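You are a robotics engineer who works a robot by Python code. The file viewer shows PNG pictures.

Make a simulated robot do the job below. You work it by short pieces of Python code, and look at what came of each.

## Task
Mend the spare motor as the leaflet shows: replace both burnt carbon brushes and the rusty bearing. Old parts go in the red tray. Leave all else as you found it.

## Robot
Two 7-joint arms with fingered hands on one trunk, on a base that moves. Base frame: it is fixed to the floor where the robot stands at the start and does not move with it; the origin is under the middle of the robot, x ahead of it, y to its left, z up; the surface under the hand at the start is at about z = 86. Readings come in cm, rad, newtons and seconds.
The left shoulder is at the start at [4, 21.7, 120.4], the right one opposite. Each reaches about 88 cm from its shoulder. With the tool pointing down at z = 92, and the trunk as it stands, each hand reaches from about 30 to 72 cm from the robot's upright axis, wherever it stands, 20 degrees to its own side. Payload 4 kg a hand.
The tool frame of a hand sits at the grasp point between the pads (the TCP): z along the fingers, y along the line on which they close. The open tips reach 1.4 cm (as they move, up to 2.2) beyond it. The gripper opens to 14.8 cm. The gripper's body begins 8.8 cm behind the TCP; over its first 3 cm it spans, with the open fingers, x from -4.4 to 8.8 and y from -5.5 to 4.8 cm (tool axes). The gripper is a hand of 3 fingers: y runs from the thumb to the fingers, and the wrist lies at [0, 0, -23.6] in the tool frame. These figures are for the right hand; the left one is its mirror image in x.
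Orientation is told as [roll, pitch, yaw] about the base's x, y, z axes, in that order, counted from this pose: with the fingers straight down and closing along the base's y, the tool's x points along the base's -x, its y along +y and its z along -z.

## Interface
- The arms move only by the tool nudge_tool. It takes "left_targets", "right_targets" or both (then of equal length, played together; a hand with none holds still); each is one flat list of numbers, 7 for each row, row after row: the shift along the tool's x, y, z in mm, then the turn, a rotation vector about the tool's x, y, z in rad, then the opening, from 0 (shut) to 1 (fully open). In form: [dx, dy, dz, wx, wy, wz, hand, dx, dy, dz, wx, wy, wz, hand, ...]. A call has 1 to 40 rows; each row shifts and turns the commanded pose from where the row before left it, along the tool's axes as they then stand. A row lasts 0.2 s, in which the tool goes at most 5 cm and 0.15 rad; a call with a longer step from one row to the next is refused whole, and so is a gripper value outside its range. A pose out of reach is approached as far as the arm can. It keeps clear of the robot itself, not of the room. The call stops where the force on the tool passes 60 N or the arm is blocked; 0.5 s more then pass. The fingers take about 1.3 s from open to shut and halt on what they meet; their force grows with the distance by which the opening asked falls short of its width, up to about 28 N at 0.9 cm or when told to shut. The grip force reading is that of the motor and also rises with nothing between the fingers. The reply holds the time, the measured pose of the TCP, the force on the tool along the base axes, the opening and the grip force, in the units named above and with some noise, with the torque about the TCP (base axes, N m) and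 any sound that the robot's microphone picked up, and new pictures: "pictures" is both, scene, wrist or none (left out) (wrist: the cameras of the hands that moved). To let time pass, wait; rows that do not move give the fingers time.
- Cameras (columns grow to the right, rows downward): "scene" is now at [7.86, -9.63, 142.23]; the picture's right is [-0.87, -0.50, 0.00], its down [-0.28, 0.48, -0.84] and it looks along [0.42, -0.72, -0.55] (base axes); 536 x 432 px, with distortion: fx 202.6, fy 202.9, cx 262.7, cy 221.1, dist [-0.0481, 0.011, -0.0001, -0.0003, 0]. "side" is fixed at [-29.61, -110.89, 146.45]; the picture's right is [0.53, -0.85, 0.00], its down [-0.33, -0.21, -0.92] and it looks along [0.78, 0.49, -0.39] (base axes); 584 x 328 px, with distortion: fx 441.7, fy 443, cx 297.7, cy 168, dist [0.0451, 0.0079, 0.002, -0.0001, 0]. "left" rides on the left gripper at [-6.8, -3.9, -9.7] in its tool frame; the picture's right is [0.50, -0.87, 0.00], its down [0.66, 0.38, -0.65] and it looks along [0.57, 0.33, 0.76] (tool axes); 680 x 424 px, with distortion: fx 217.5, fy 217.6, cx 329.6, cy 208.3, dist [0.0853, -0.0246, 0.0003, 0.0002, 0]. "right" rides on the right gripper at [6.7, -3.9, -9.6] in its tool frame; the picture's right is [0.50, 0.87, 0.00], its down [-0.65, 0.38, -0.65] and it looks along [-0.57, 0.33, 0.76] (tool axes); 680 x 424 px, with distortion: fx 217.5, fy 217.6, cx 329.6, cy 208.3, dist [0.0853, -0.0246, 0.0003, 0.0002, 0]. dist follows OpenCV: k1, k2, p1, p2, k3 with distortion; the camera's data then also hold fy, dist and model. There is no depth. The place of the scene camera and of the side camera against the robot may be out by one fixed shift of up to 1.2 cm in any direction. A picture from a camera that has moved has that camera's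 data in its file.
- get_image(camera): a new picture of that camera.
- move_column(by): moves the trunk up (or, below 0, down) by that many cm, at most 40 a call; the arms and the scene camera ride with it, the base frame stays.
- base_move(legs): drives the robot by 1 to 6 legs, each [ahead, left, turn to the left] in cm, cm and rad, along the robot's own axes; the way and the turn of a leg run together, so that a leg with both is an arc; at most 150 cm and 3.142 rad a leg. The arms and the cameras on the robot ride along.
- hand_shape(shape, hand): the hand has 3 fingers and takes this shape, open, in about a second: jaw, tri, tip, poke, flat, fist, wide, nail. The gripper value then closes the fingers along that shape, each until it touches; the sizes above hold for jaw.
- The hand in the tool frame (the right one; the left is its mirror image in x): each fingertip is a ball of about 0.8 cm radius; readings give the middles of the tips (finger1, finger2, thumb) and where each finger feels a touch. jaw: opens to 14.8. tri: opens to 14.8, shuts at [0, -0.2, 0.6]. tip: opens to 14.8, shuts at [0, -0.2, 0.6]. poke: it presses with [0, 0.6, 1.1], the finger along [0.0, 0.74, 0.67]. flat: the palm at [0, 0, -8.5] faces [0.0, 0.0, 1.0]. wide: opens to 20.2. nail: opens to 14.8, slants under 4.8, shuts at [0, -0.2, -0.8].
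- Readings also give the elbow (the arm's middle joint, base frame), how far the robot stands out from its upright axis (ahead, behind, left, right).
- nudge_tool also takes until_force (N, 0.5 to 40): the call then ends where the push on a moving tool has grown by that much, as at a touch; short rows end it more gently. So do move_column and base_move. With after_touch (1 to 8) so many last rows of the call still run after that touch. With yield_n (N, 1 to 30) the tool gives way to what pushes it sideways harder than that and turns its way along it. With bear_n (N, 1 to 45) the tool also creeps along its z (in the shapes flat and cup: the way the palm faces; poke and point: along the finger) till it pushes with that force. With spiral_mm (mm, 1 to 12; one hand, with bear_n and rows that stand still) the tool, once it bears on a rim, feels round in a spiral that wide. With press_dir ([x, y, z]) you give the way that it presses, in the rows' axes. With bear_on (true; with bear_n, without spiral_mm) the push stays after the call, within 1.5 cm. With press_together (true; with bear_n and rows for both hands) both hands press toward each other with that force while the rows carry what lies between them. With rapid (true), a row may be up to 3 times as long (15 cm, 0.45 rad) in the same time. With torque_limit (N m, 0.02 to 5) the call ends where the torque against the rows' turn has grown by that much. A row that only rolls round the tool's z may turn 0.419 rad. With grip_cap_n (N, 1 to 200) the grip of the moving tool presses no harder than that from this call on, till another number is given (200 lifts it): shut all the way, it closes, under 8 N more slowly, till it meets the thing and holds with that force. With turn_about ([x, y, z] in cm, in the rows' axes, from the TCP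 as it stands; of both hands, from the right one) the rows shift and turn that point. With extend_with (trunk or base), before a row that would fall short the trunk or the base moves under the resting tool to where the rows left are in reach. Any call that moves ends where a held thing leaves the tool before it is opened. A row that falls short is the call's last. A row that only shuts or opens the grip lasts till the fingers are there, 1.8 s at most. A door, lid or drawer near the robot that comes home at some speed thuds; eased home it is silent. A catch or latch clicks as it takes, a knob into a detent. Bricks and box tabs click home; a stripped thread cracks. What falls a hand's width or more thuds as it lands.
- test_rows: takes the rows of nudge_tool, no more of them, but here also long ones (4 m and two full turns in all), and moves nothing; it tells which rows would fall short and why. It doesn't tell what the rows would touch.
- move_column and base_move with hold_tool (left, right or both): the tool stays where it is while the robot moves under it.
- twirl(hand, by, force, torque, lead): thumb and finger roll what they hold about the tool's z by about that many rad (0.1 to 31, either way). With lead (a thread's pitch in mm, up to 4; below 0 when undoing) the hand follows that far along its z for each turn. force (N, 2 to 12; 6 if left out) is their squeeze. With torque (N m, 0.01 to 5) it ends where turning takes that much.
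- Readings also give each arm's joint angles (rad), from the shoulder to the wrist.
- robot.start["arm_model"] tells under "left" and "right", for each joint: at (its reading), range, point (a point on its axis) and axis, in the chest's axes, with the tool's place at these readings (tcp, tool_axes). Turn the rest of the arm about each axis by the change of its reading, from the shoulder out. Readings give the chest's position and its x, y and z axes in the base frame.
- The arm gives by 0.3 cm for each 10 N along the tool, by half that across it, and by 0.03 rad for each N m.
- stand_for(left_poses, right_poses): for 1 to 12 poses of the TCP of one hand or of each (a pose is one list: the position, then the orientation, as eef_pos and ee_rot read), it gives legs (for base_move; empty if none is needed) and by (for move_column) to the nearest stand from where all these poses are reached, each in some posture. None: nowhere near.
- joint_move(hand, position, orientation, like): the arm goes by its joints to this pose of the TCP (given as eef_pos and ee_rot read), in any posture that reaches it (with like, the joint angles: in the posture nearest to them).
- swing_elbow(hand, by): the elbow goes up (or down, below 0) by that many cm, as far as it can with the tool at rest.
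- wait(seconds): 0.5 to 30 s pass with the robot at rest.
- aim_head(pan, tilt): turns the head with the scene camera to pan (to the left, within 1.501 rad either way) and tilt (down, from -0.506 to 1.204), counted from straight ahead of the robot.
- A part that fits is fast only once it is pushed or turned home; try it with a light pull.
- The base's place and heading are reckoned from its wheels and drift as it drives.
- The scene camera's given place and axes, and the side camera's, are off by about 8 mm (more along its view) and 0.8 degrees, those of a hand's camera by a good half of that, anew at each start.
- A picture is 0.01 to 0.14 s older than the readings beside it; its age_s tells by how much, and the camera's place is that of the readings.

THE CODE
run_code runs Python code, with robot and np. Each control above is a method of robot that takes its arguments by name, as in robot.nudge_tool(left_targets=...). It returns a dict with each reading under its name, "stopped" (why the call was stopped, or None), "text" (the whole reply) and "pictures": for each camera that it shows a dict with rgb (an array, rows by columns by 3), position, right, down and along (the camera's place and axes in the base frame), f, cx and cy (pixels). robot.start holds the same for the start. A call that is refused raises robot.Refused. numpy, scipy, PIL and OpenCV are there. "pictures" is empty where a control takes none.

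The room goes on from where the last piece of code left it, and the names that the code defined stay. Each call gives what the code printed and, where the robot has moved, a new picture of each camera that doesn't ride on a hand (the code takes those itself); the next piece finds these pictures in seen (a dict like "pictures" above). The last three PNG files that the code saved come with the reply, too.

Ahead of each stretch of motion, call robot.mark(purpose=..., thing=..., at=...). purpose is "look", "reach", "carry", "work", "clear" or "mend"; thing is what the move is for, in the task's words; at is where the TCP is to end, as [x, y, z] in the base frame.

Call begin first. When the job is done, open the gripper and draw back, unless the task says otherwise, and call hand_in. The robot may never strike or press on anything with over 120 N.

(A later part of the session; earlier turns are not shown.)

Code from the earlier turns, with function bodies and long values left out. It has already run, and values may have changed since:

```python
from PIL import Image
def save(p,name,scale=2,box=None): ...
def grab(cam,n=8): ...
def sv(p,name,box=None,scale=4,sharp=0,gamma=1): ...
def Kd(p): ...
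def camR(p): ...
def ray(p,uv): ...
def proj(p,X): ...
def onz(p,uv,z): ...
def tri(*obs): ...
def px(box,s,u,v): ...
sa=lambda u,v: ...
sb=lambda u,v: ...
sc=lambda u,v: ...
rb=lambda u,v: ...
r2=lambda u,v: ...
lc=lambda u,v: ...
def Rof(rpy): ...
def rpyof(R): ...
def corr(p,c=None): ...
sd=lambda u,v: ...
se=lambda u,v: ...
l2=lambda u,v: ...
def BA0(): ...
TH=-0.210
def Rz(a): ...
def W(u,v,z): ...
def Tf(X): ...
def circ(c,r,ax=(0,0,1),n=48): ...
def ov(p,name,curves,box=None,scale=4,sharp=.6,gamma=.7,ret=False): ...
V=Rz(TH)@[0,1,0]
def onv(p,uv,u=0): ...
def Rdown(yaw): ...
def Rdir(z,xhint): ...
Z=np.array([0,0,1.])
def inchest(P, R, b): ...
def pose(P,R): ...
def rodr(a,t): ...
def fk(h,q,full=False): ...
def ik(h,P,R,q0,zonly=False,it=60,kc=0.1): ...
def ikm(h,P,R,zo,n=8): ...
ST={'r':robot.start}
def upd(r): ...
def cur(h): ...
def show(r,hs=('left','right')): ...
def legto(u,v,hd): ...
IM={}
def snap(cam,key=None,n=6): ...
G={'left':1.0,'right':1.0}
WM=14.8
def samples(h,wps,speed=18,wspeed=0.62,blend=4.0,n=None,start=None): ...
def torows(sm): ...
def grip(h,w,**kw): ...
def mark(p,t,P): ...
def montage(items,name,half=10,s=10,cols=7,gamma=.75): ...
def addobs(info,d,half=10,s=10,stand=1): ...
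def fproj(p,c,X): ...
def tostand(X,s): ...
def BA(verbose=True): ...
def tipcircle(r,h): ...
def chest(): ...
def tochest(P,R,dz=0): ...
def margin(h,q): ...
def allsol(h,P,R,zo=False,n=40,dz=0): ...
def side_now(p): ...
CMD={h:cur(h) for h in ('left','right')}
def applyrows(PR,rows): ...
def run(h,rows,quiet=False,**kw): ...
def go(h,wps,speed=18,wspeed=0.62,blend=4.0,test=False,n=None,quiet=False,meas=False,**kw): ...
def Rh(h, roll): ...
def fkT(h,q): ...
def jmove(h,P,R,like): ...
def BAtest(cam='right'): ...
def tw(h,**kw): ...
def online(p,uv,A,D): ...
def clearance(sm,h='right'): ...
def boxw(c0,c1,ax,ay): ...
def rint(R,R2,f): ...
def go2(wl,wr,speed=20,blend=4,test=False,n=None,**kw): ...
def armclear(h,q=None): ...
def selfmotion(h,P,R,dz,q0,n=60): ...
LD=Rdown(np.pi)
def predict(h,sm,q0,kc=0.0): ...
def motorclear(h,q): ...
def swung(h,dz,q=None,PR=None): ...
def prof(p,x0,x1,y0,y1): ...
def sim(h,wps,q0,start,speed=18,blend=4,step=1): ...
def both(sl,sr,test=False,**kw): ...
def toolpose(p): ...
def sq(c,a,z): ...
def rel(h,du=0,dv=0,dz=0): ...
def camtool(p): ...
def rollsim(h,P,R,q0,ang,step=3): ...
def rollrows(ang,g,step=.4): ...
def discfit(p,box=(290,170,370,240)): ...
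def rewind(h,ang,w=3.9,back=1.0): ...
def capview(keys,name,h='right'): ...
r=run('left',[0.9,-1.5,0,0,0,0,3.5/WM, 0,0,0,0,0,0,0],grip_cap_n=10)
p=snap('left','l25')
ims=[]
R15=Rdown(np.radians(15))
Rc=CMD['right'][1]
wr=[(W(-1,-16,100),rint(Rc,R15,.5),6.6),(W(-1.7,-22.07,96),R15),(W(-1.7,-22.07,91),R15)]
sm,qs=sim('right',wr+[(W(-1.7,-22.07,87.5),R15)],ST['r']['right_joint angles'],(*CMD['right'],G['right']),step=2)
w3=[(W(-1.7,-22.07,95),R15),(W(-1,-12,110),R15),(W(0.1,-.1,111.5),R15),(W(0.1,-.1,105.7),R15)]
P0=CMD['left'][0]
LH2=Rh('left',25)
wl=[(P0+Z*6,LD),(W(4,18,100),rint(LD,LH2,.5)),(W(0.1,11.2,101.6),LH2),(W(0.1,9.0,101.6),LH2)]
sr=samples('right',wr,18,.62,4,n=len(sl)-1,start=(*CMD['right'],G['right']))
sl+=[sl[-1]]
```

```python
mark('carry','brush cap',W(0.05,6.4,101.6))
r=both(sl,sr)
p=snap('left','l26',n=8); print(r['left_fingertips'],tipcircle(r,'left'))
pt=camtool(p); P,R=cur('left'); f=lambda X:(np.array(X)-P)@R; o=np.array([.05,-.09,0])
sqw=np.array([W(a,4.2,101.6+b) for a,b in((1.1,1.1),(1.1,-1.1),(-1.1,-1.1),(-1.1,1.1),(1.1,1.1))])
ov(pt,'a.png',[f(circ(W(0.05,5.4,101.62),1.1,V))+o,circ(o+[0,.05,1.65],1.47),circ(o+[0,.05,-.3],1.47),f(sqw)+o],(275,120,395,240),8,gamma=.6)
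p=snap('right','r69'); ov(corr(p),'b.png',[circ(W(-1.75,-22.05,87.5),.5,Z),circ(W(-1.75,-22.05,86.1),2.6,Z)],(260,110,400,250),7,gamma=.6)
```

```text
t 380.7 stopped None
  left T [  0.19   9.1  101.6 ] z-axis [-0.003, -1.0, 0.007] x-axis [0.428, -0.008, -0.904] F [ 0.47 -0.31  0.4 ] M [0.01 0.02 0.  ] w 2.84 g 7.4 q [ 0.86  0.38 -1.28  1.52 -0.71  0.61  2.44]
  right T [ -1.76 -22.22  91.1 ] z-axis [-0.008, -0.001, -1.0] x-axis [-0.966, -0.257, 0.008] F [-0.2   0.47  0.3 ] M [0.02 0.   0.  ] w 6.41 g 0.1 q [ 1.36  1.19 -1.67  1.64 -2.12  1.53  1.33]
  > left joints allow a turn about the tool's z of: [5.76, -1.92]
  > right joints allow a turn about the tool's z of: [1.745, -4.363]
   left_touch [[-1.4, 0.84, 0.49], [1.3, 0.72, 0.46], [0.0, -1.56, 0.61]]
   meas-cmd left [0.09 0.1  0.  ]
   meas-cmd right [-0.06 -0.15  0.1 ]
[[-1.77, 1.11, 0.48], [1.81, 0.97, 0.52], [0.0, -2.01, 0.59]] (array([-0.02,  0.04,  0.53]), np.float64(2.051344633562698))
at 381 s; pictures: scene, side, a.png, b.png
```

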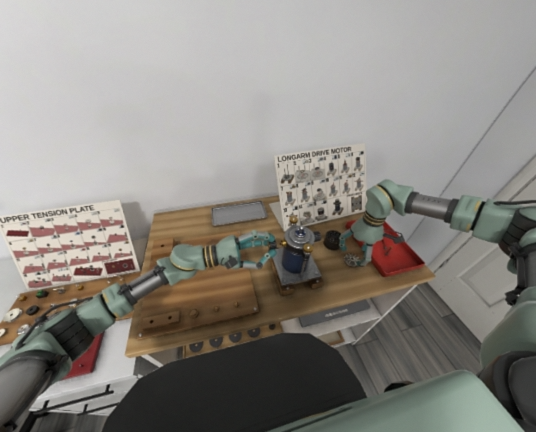

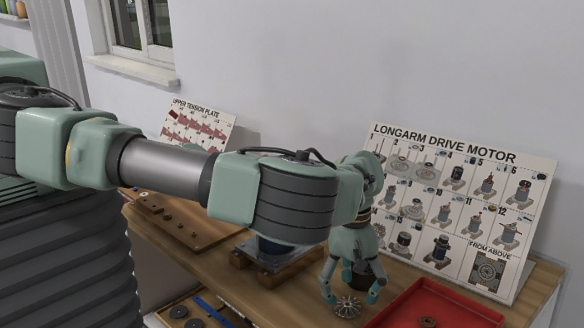

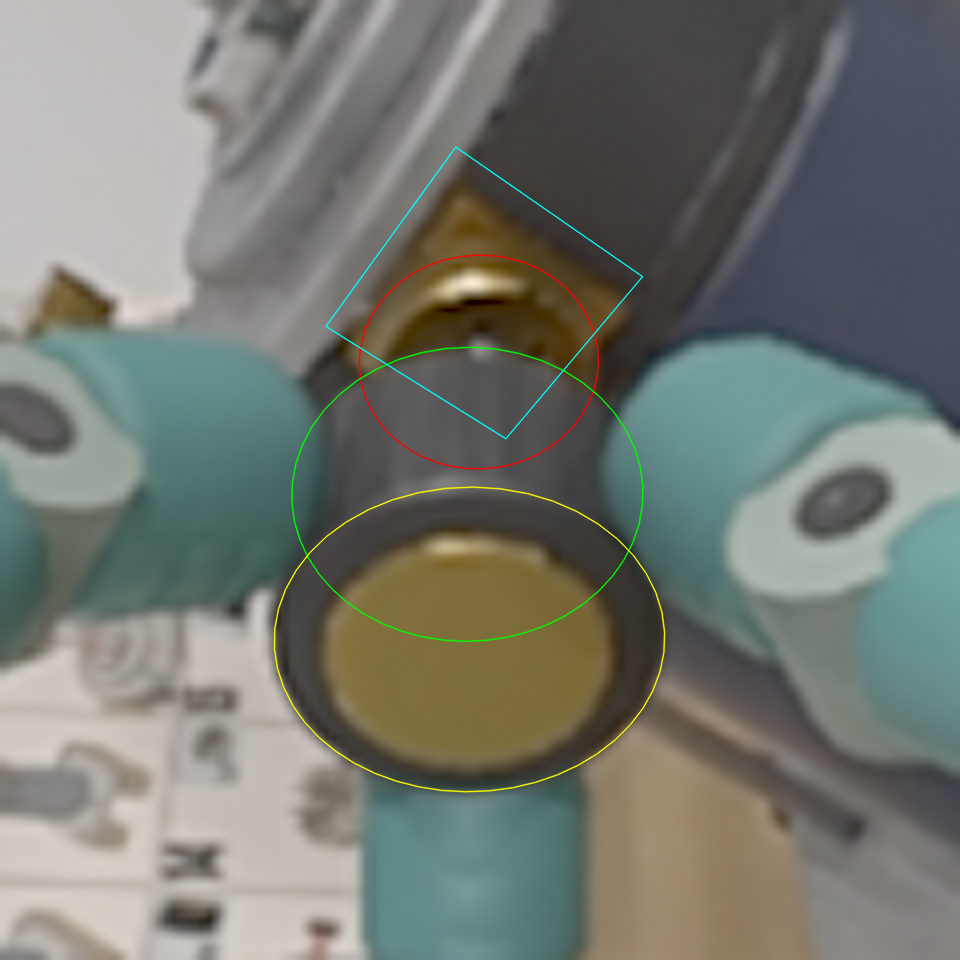

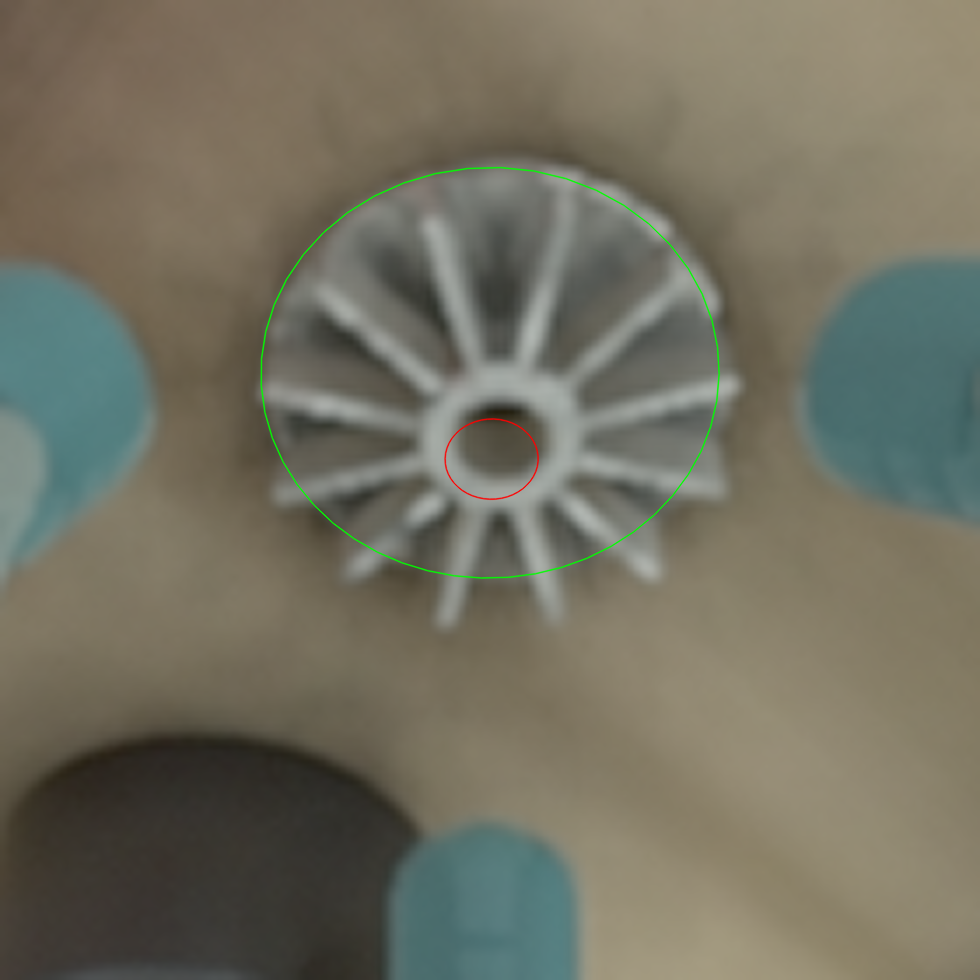

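```python
mark('work','brush cap',W(0.1,6.3,101.55))
r=go('left',[(rel('left',-0.07,-0.5,-0.07),None),(rel('left',-0.07,-2.85,-0.07),None)],speed=1.8,blend=.2,until_force=3)
p=snap('left','l27',n=8); print(r['left_fingertips'],tipcircle(r,'left'))
capview(['l3','l27'],'a.png','left')
```

```text
t 383.6 stopped stopped in row 10 (left hand): the force on the tool changed by as much as was asked; the commanded pose now lies on the row's line, as far along as the tool got
  left T [ -0.03   6.55 101.54] z-axis [-0.003, -1.0, 0.007] x-axis [0.428, -0.007, -0.904] F [ 0.1   2.88 -1.1 ] M [-0.    0.02  0.02] w 2.75 g 9.6 q [ 0.87  0.33 -1.3   1.49 -0.71  0.56  2.45]
  > left joints allow a turn about the tool's z of: [5.76, -1.92]
  > stopped in row 10 (left hand): the force on the tool changed by as much as was asked; the commanded pose now lies on the row's line, as far along as the tool got
   left_touch [[-1.36, 0.84, 0.51], [1.27, 0.83, 0.47], [-0.01, -1.51, 0.6]]
   meas-cmd [0. 0. 0.] [0. 0. 0.]
[[-1.77, 1.11, 0.48], [1.81, 0.97, 0.52], [0.0, -2.01, 0.59]] (array([-0.02,  0.04,  0.53]), np.float64(2.051344633562698))
l3 [ -0.02   6.34 101.45] [-1. -0. -0.] (array([331.98, 198.85]), array([36.38, 28.5 ]), np.float64(32.31))
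l27 [ -0.03   6.55 101.54] [ 0.43 -0.01 -0.9 ] (array([332.53, 201.53]), array([36.25, 29.38]), np.float64(32.22))
at 384 s; pictures: scene, side, a.png
```

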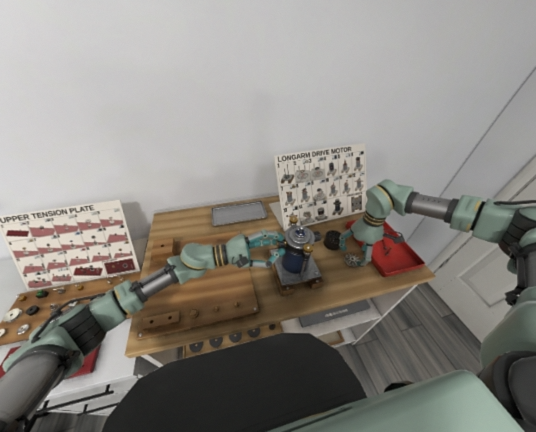

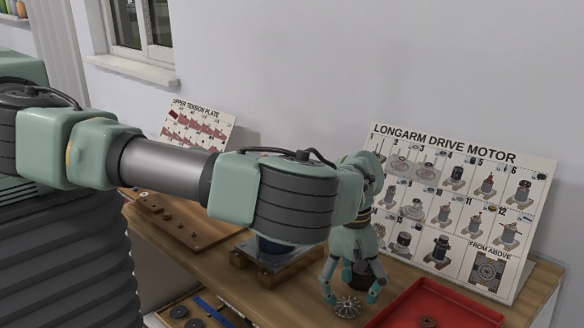

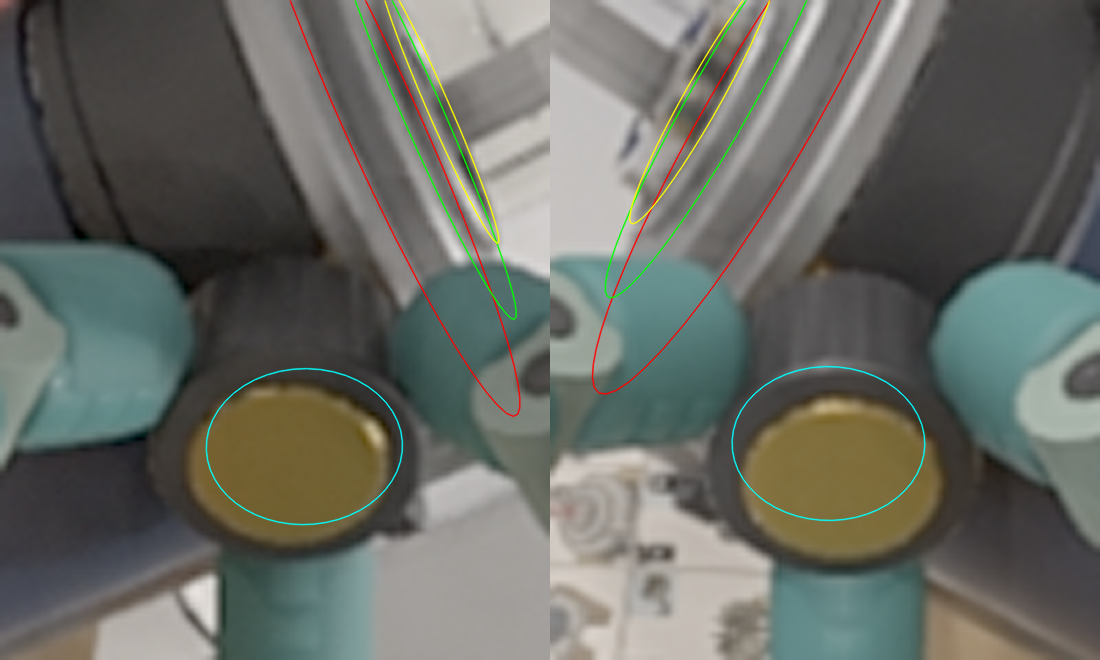

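```python
rows=rollrows(5.2,0,.33)
print(robot.test_rows(left_targets=rows)['text'])
r=run('left',rows,bear_n=4,yield_n=5,torque_limit=0.2,turn_about=[-0.02,0.04,0])
p=snap('left','l28',n=6); print(r['left_fingertips'],tipcircle(r,'left'))
capview(['l3','l27','l28'],'a.png','left')
```

```text
every row is in reach
left fingertips at the last pose, as now bent (base frame): [[43.9, -55.8, 102.3], [41.7, -55.3, 99.5], [40.4, -55.1, 102.7]]
t 387.4 stopped None
  left T [  0.03   6.32 101.54] z-axis [-0.007, -1.0, 0.011] x-axis [-0.603, -0.005, -0.798] F [ 0.34  4.16 -0.4 ] M [0.01 0.03 0.04] w 2.71 g 9.9 q [ 0.61  0.18 -0.83  1.49 -1.46  0.92 -2.45]
  > left joints allow a turn about the tool's z of: [0.524, -6.283]
   left_touch [[-1.43, 0.87, 0.49], [1.32, 0.75, 0.55], [0.02, -1.53, 0.62]]
   meas-cmd [0. 0. 0.] [0. 0. 0.]
[[-1.77, 1.11, 0.48], [1.81, 0.97, 0.52], [0.0, -2.01, 0.59]] (array([-0.02,  0.04,  0.53]), np.float64(2.051344633562698))
l3 [ -0.02   6.34 101.45] [-1. -0. -0.] (array([331.98, 198.85]), array([36.38, 28.5 ]), np.float64(32.31))
l27 [ -0.03   6.55 101.54] [ 0.43 -0.01 -0.9 ] (array([332.53, 201.53]), array([36.25, 29.38]), np.float64(32.22))
l28 [  0.03   6.32 101.54] [-0.6  -0.01 -0.8 ] (array([332.59, 202.09]), array([36.38, 28.38]), np.float64(32.2))
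at 387 s; pictures: scene, side, a.png
```

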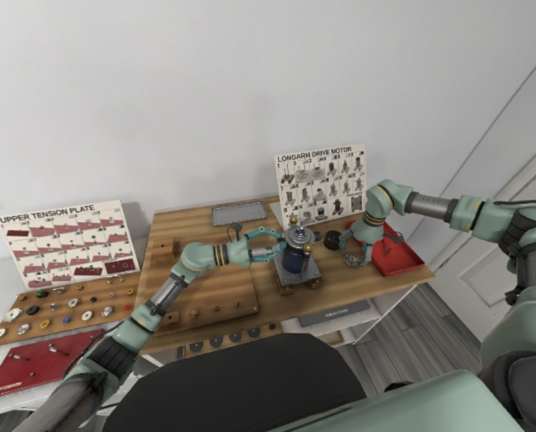

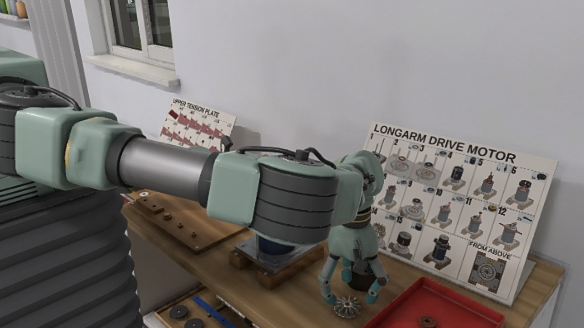

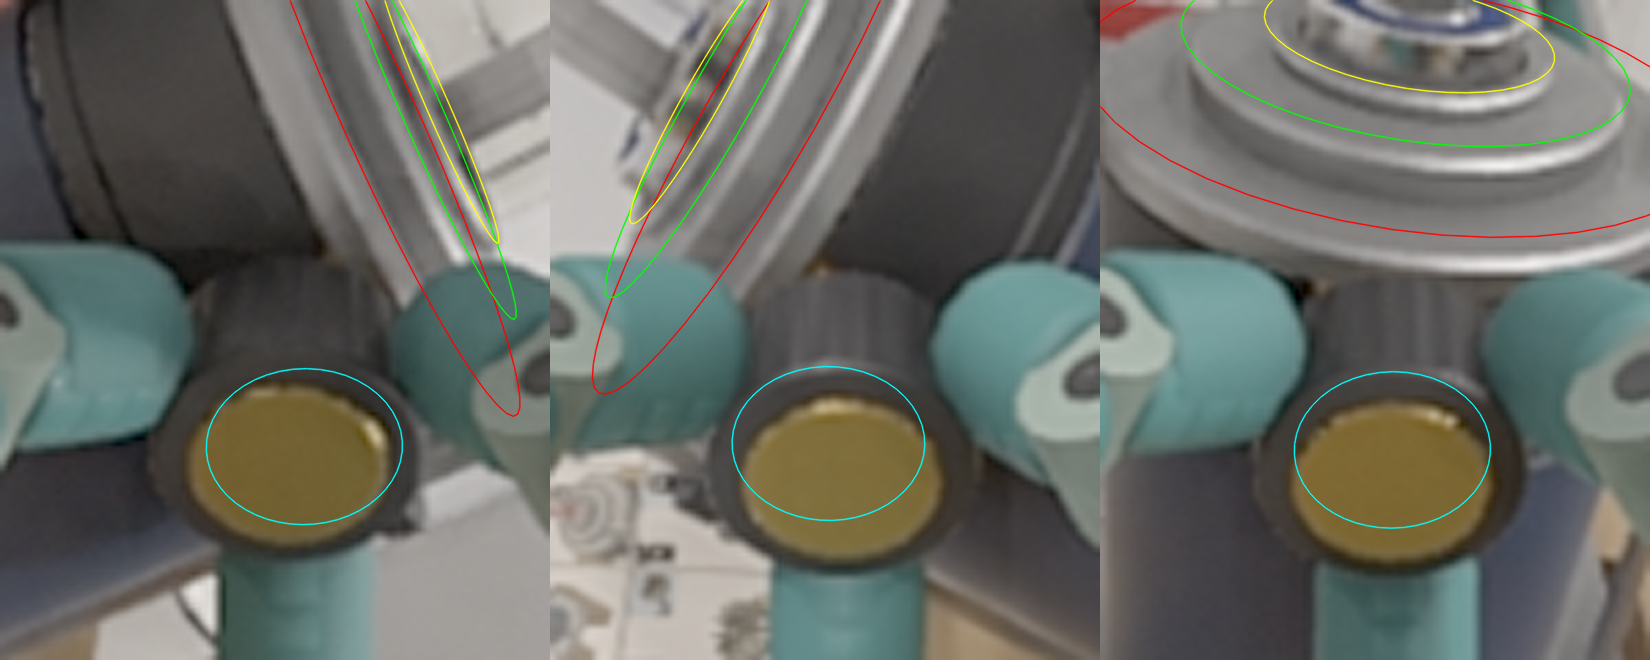

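```python
def rewind(h,ang,w=3.8,back=1.0,side=(0,0)):
    rows=[side[0],side[1],-back,0,0,0,w/WM]+rollrows(-ang,w/WM,.41)+[0,0,0,0,0,0,0]*2
    return run(h,rows,grip_cap_n=12)
r=rewind('left',5.0,back=1.5); tc=tipcircle(r,'left'); print(tc); tc=tc[0]
p=snap('left','l29',n=4)
if np.hypot(*tc[:2])<0.3:
    r=run('left',rollrows(5.1,0,.33),bear_n=3,yield_n=5,torque_limit=0.2,turn_about=[float(tc[0]),float(tc[1]),0])
    p=snap('left','l30',n=6); print(r['left_fingertips'],tipcircle(r,'left'))
    capview(['l29','l28','l30'],'a.png','left')
```

```text
t 392.0 stopped None
  left T [  0.17   6.29 101.61] z-axis [-0.003, -1.0, 0.008] x-axis [0.595, -0.009, -0.804] F [1.4  1.12 0.4 ] M [0.03 0.03 0.02] w 2.66 g 11.6 q [ 0.9   0.33 -1.34  1.49 -0.62  0.55  2.2 ]
  > left joints allow a turn about the tool's z of: [5.411, -2.269]
   left_touch [[-1.44, 0.75, 0.48], [1.3, 0.83, 0.6], [-0.02, -1.48, 0.46]]
   meas-cmd [ 0.14 -0.17  0.07] [ 2.52 -0.29  3.36]
(array([0.03, 0.08, 0.51]), np.float64(2.0488685263442274))
t 396.0 stopped None
  left T [  0.18   6.14 101.59] z-axis [-0.004, -1.0, 0.007] x-axis [-0.51, -0.004, -0.86] F [-1.36  2.06  1.3 ] M [ 0.01  0.05 -0.03] w 2.66 g 12.0 q [ 0.62  0.18 -0.84  1.49 -1.45  0.91 -2.55]
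  > left joints allow a turn about the tool's z of: [0.349, -6.283]
   left_touch [[-1.43, 0.83, 0.47], [1.26, 0.79, 0.56], [0.14, -1.41, 0.47]]
   meas-cmd [0. 0. 0.] [0. 0. 0.]
[[-1.78, 1.13, 0.47], [1.87, 0.97, 0.57], [0.01, -1.97, 0.51]] (array([0.  , 0.09, 0.52]), np.float64(2.062782812222674))
l29 [  0.17   6.29 101.61] [ 0.59 -0.01 -0.8 ] (array([332.49, 201.98]), array([36.38, 29.  ]), np.float64(32.31))
l28 [  0.03   6.32 101.54] [-0.6  -0.01 -0.8 ] (array([332.59, 202.09]), array([36.38, 28.38]), np.float64(32.2))
l30 [  0.18   6.14 101.59] [-0.51 -0.   -0.86] (array([332.34, 202.51]), array([36.88, 29.  ]), np.float64(32.46))
at 396 s; pictures: scene, side, a.png
```

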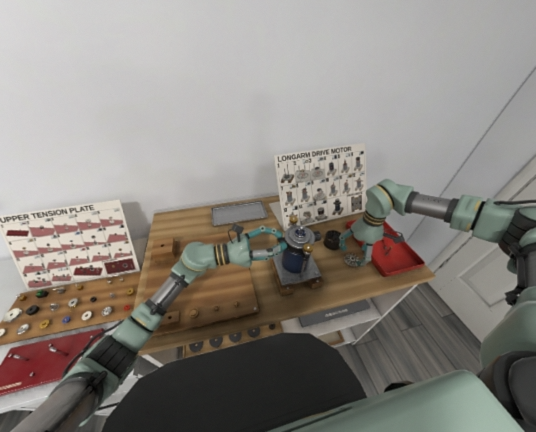

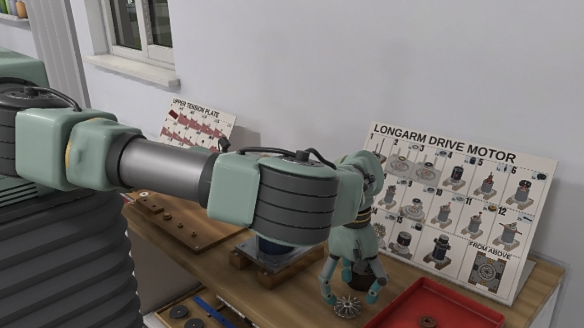

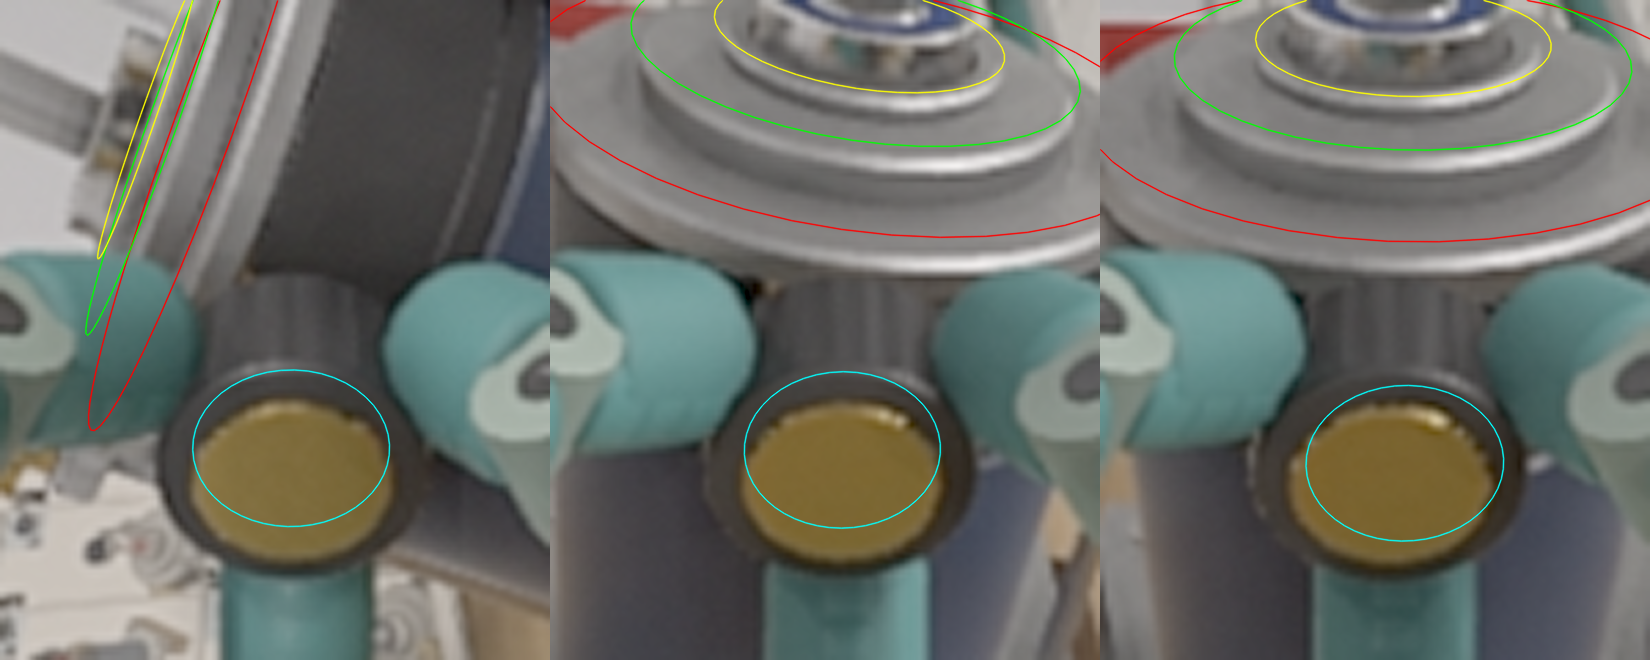

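```python
def peaks(p,x0,x1,y0,y1):
    a=p['rgbf'][y0:y1,x0:x1].mean((1,2)); out=[]
    for i in range(1,len(a)-1):
        if a[i]>a[i-1] and a[i]>=a[i+1] and a[i]-min(a[max(0,i-4):i+5])>15:
            out.append((round(y0+i+.5*(a[i-1]-a[i+1])/(a[i-1]-2*a[i]+a[i+1]),2),int(a[i])))
    return out
for k in('l28','l30'):
    p=IM[k]; print(k,[peaks(p,x,x+6,120,175) for x in(330,338,346)],discfit(p,(295,170,375,240)))
    P,R=toolpose(p); pt=camtool(p)
    for c,rr in((W(0,0,103.3),4.4),(W(0,0,103.8),3.1),(W(0,0,104),2.0)):
        q=proj(pt,(circ(c,rr,Z,360)-P)@R); print('   ',q[np.argmax(q[:,1])].round(2),end='')
    print(proj(pt,(np.array([W(0.02,6.43,101.66)])-P)@R).round(2))
for k in('r61','r63'):
    p=IM[k]; print(k,[peaks(p,x,x+6,120,175) for x in(322,330,338)],discfit(p,(295,170,375,240)))
    P,R=toolpose(p); pt=camtool(p)
    for c,rr in((W(0,0,103.3),4.4),(W(0,0,103.8),3.1),(W(0,0,104),2.0)):
        q=proj(pt,(circ(c,rr,Z,360)-P)@R); print('   ',q[np.argmax(q[:,1])].round(2),end='')
    print(proj(pt,(np.array([W(0.02,-6.43,101.66)])-P)@R).round(2))
ims=[ov(camtool(IM[k]),None,[],(295,140,375,230),6.5,ret=True,gamma=.55) for k in('l27','l29','l3')]
Image.fromarray(np.hstack(ims)).save('a.png')
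ims=[ov(camtool(IM[k]),None,[],(295,140,375,230),6.5,ret=True,gamma=.55) for k in('l28','l30','l4')]
Image.fromarray(np.hstack(ims)).save('b.png')
```

```text
l28 [[(np.float32(131.92), 103), (np.float32(142.99), 115), (np.float32(161.09), 119)], [(np.float32(121.65), 97), (np.float32(133.04), 145), (np.float32(144.25), 148), (np.float32(162.08), 148)], [(np.float32(121.73), 137), (np.float32(133.16), 178), (np.float32(144.57), 188), (np.float32(162.61), 181)]] (array([332.59, 202.09]), array([36.38, 28.38]), np.float64(32.19))
    [352.7  157.66]    [349.49 141.14]    [345.56 131.38][[332.65 197.07]]
l30 [[(np.float32(121.2), 86), (np.float32(132.8), 112), (np.float32(144.17), 116), (np.float32(162.5), 110)], [(np.float32(121.09), 109), (np.float32(132.76), 159), (np.float32(144.18), 153), (np.float32(162.5), 140)], [(np.float32(131.5), 157), (np.float32(138.76), 85), (np.float32(143.5), 175), (np.float32(161.93), 179)]] (array([332.34, 202.51]), array([36.88, 29.  ]), np.float64(32.45))
    [338.05 158.5 ]    [337.1 141.8]    [336.23 132.05][[334.91 199.49]]
r61 [[(np.float32(121.09), 137), (np.float32(133.64), 128), (np.float32(145.62), 121), (np.float32(164.08), 98)], [(np.float32(120.77), 117), (np.float32(125.75), 85), (np.float32(136.66), 95), (np.float32(147.89), 96), (np.float32(164.17), 83)], [(np.float32(124.54), 62), (np.float32(127.77), 65), (np.float32(138.74), 81), (np.float32(149.03), 86), (np.float32(165.51), 78)]] (array([329.6 , 208.01]), array([36.25, 28.75]), np.float64(32.0))
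    [358.32 169.59]    [355.27 152.54]    [349.61 142.  ][[330.42 207.37]]
r63 [[(np.float32(124.21), 102), (np.float32(135.4), 114), (np.float32(146.93), 116), (np.float32(165.21), 99), (np.float32(172.36), 56)], [(np.float32(124.86), 70), (np.float32(136.08), 84), (np.float32(147.05), 95), (np.float32(163.32), 84)], [(np.float32(124.81), 108), (np.float32(135.66), 72), (np.float32(146.79), 89), (np.float32(163.12), 82)]] (array([332.26, 206.95]), array([37.12, 28.75]), np.float64(32.53))
    [335.86 165.75]    [334.72 148.66]    [334.2  138.52][[331.8  207.02]]
at 396 s; pictures: a.png, b.png
```

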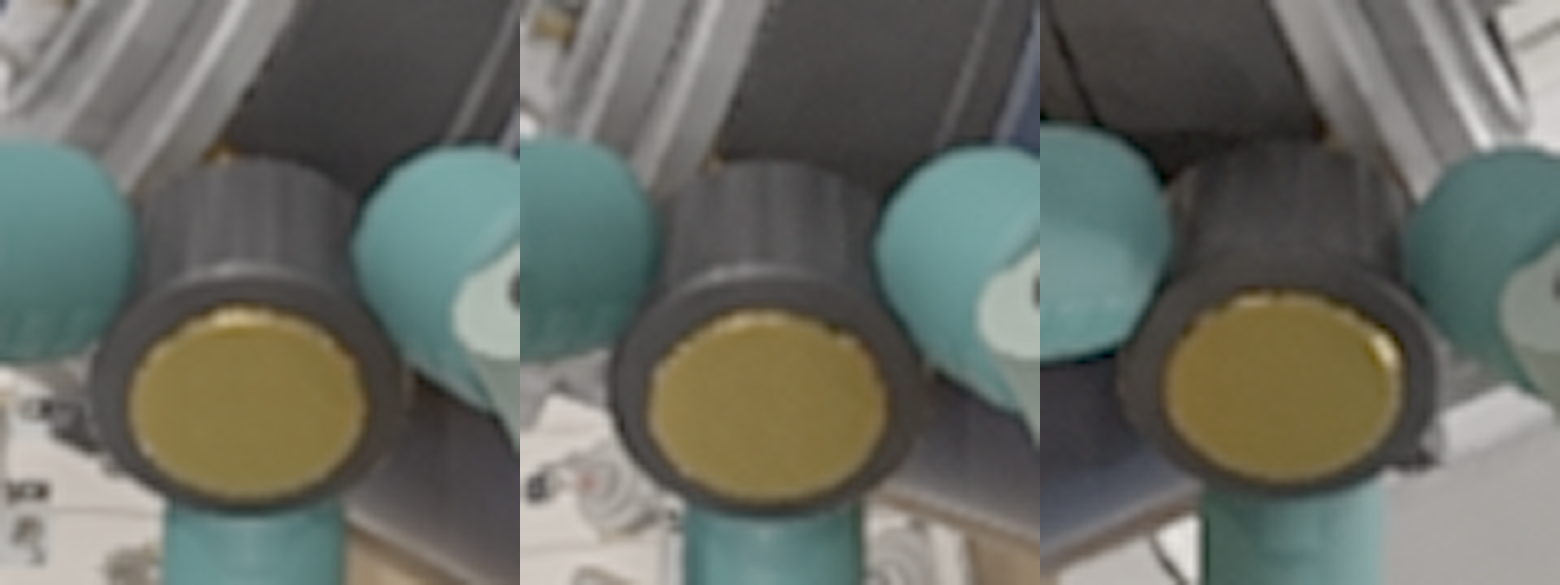

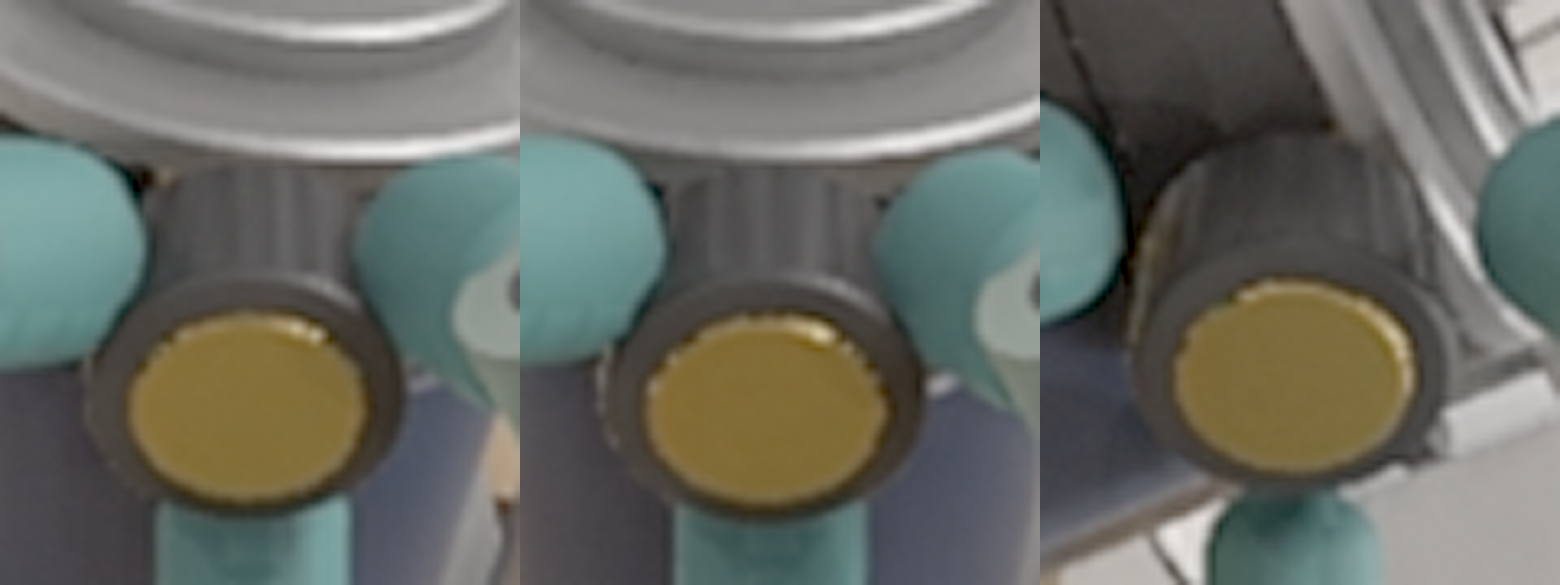

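```python
r=run('left',[0,0,-1.0,0,0,0,0]*5,until_force=5)
p=snap('left','l31',n=6); print(r['left_fingertips'],[peaks(p,x,x+6,120,175) for x in(330,338,346)],discfit(p,(295,170,375,240)))
```

```text
t 397.2 stopped None
  left T [  0.03   6.24 101.63] z-axis [-0.005, -1.0, 0.005] x-axis [-0.513, -0.002, -0.858] F [-1.72 -3.43  0.2 ] M [0.03 0.04 0.05] w 2.6 g 12.3 q [ 0.62  0.19 -0.84  1.49 -1.45  0.91 -2.55]
  > left joints allow a turn about the tool's z of: [0.349, -6.283]
   left_touch [[-1.37, 0.76, 0.6], [1.29, 0.89, 0.62], [0.07, -1.45, 0.45]]
   meas-cmd [-0.16 -0.4   0.04] [ 1.51  4.01 -0.42]
[[-1.87, 1.1, 0.65], [1.67, 1.11, 0.58], [0.01, -1.97, 0.51]] [[(np.float32(120.92), 87), (np.float32(132.56), 110), (np.float32(143.64), 113), (np.float32(161.69), 110)], [(np.float32(120.78), 104), (np.float32(132.25), 155), (np.float32(143.6), 148), (np.float32(161.7), 142)], [(np.float32(130.83), 157), (np.float32(138.05), 82), (np.float32(142.79), 179), (np.float32(161.1), 169)]] (array([332.03, 201.7 ]), array([36.  , 28.75]), np.float64(32.34))
at 397 s; pictures: scene, side
```

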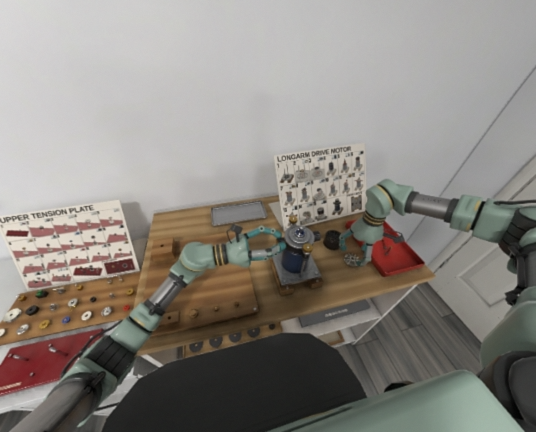

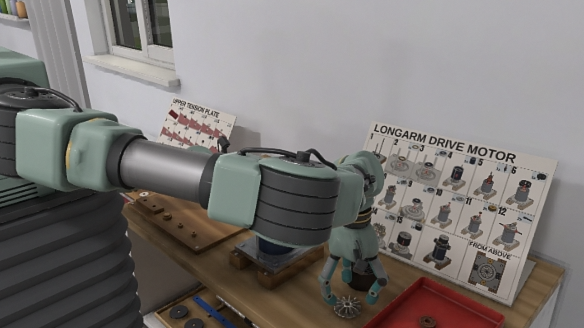

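```python
r=rewind('left',4.4,back=0.0); tc=tipcircle(r,'left'); print(tc); tc=tc[0]
p=snap('left','l32',n=4)
if np.hypot(*tc[:2])<0.3:
    r=run('left',rollrows(4.4,0,.2),bear_n=2,torque_limit=0.22,turn_about=[float(tc[0]),float(tc[1]),0],grip_cap_n=14)
    p=snap('left','l33',n=6); print(r['left_fingertips'],tipcircle(r,'left'))
    capview(['l32','l33'],'a.png','left')
```

```text
t 401.9 stopped None
  left T [ -0.06   6.52 101.7 ] z-axis [-0.002, -1.0, 0.01] x-axis [0.974, -0.004, -0.228] F [ 0.34 -0.64  1.  ] M [-0.03  0.03  0.01] w 2.72 g 8.3 q [ 0.86  0.33 -1.27  1.5  -0.75  0.58  1.58]
  > left joints allow a turn about the tool's z of: [4.887, -2.967]
   left_touch [[-1.33, 0.59, 0.43], [1.42, 0.7, 0.54], [0.03, -1.63, 0.51]]
   meas-cmd [-0.25 -0.12  0.11] [-3.18  7.65  2.03]
(array([ 0.07, -0.14,  0.54]), np.float64(2.0594272141040917))
t 405.6 stopped stopped in row 15 (left hand): the torque grew by the amount asked; the commanded pose is now the measured one
  left T [  0.23   6.14 101.31] z-axis [-0.005, -1.0, 0.013] x-axis [-0.715, 0.013, 0.699] F [ 2.34 -0.42 -0.2 ] M [-0.01  0.28  0.02] w 2.81 g 13.9 q [ 0.67  0.22 -0.94  1.48 -1.28  0.82 -0.8 ]
  > left joints allow a turn about the tool's z of: [2.094, -5.411]
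  > stopped in row 15 (left hand): the torque grew by the amount asked; the commanded pose is now the measured one
   left_touch [[-1.09, 0.8, 0.45], [1.6, 0.57, 0.51], [0.08, -1.53, 0.55]]
   meas-cmd [0. 0. 0.] [0. 0. 0.]
[[-1.45, 0.93, 0.51], [1.98, 0.81, 0.59], [-0.01, -2.08, 0.45]] (array([ 0.23, -0.12,  0.52]), np.float64(1.9791883002492252))
l32 [ -0.06   6.52 101.7 ] [ 0.97 -0.   -0.23] (array([335.86, 200.58]), array([35.5, 27.5]), np.float64(31.13))
l33 [  0.23   6.14 101.31] [-0.71  0.01  0.7 ] (array([337.82, 203.03]), array([35.25, 27.12]), np.float64(30.96))
at 406 s; pictures: scene, side, a.png
```

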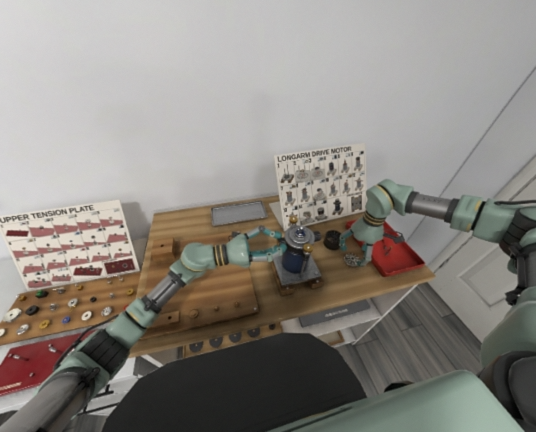

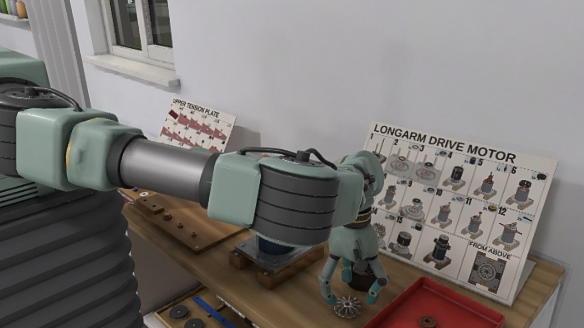

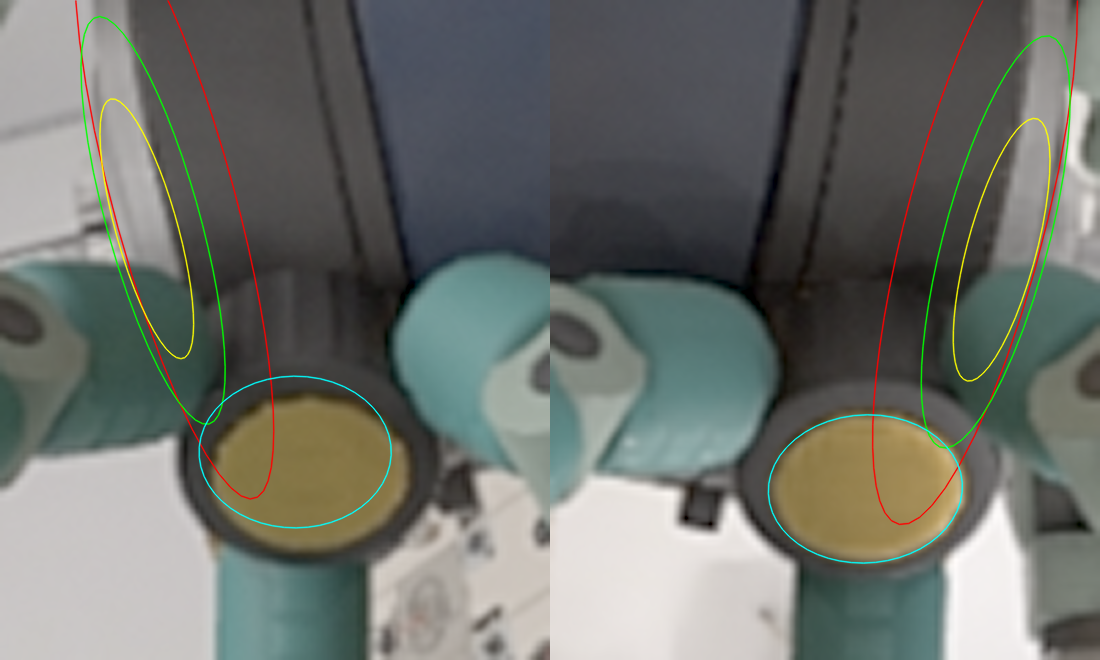

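```python
mark('clear','brush cap',W(-3,24,104))
r=run('left',[0,0,0,0,0,-0.06,4.4/WM],quiet=True)
mark('reach','fan',W(-1.85,-22.1,87.52))
sl=samples('left',[(rel('left',0,5,0),None,4.4),(W(-3,24,104),None)],14,.62,2,start=(*CMD['left'],G['left']))
sr=samples('right',[(rel('right',-0.1,0.13,-1.2),None,6.3),(rel('right',-0.1,0.13,-3.5),None,6.1)],5,.62,.5,n=len(sl)-1,start=(*CMD['right'],G['right']))
both(sl,sr,test=True)
r=both(sl,sr)
p=snap('right','r70'); ov(camtool(p),'a.png',[circ([0.03,.1,.22],.5),circ([0.03,.1,1.45],2.6)],(250,120,410,270),6,gamma=.6)
p=snap('left','l34'); sv(p,'b.png',(260,50,420,200),6,sharp=.6,gamma=.7)
```

```text
8 every row is in reach
left fingertips at the last pose, as now bent (base frame): [[43.0, -37.5, 101.4], [39.9, -36.8, 105.1], [44.7, -37.8, 106.1]]
right fingertips at the last pose, as now bent (base frame): [[30.6, -80.5, 87.0], [37.6, -80.1, 87.0], [34.5, -86.4, 87.0]]
t 408.8 stopped None
  left T [ -3.02  24.27 103.99] z-axis [-0.005, -1.0, 0.01] x-axis [-0.679, 0.01, 0.734] F [ 0.29 -0.86 -0.2 ] M [ 0.02 -0.02 -0.02] w 4.49 g 0.1 q [ 0.55  0.64 -0.77  1.77 -1.12  0.99 -0.82]
  right T [ -2.   -22.08  87.7 ] z-axis [-0.01, -0.001, -1.0] x-axis [-0.966, -0.259, 0.01] F [ 0.43  0.4  -0.2 ] M [-0.05  0.05  0.01] w 6.01 g 0.0 q [ 1.28  1.17 -1.66  1.6  -2.12  1.45  1.36]
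  > left joints allow a turn about the tool's z of: [2.269, -5.411]
  > right joints allow a turn about the tool's z of: [1.745, -4.363]
   meas-cmd left [-0.02  0.27 -0.01]
   meas-cmd right [-0.2  -0.14  0.2 ]
at 409 s; pictures: scene, side, a.png, b.png
```

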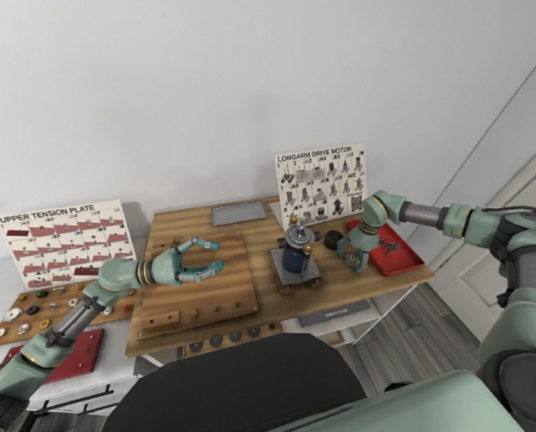

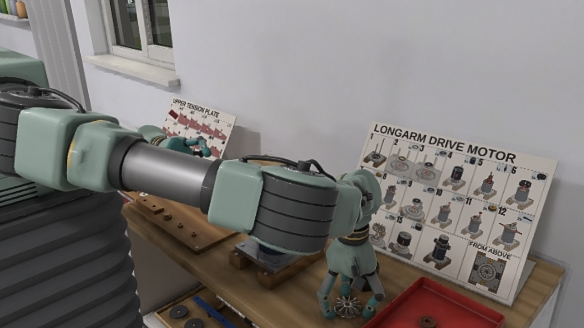

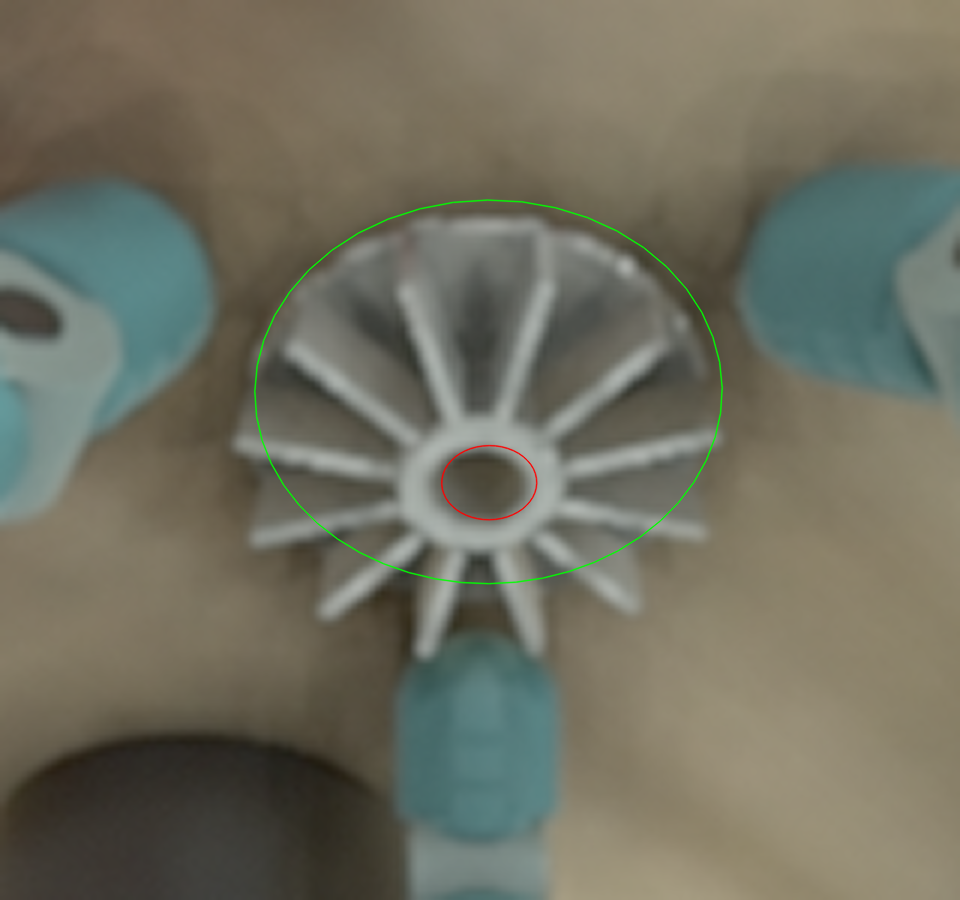

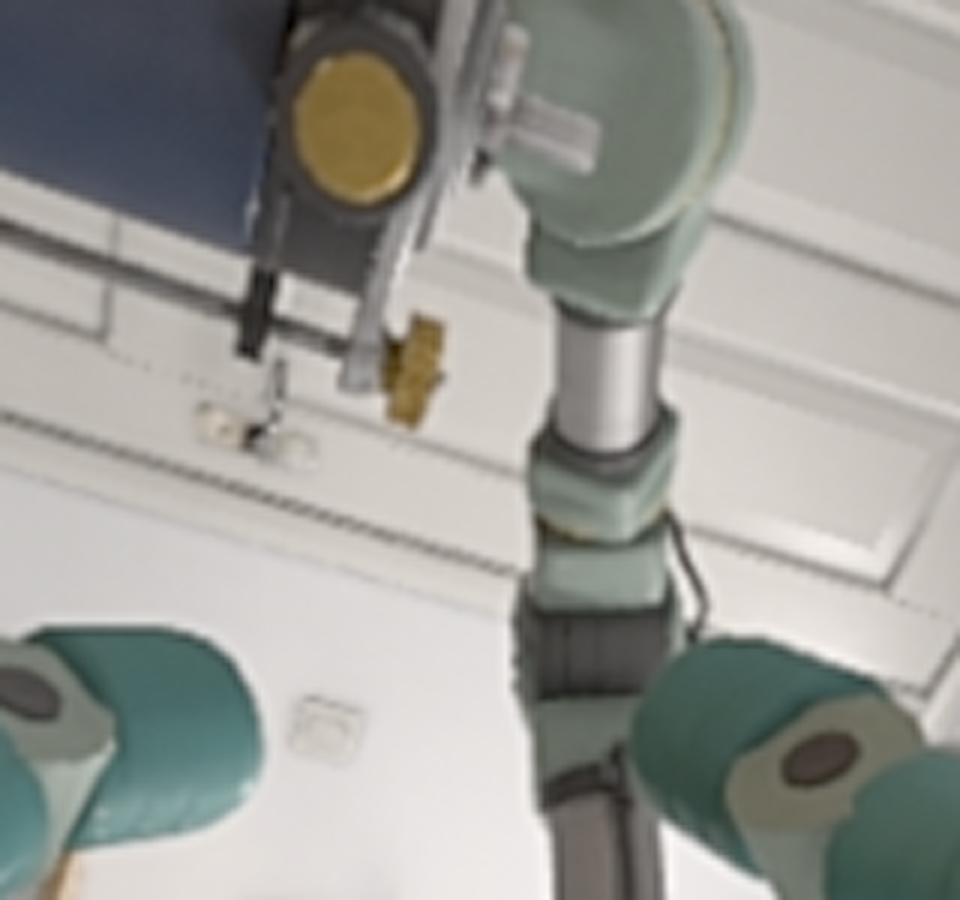

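```python
r=run('right',[-1.0,0.2,1.7,0,0,0,5.7/WM, 0,0,0,0,0,0,0, 0,0,0,0,0,0,0],grip_cap_n=12)
print(r['right_fingertips'],tipcircle(r,'right'))
p=snap('right','r71')
ims=[ov(camtool(IM[k]),None,[],(260,130,400,270),5,ret=True) for k in('r71','r11','r8')]
Image.fromarray(np.hstack(ims)).save('a.png')
```

```text
t 410.2 stopped None
  right T [ -1.91 -22.01  87.53] z-axis [-0.01, -0.001, -1.0] x-axis [-0.966, -0.259, 0.01] F [-0.41  0.01  0.4 ] M [-0.03  0.    0.01] w 4.65 g 12.0 q [ 1.27  1.16 -1.66  1.6  -2.12  1.44  1.36]
  > right joints allow a turn about the tool's z of: [1.745, -4.363]
   right_touch [[2.16, 1.29, 0.48], [-2.06, 1.24, 0.56], [0.01, -2.5, 0.65]]
   meas-cmd [-0.2  -0.12  0.2 ] [-0.66 10.18  0.19]
[[2.61, 1.65, 0.55], [-2.66, 1.45, 0.52], [0.03, -3.0, 0.7]] (array([0.03, 0.04, 0.59]), np.float64(3.039452087660192))
at 410 s; pictures: scene, side
```

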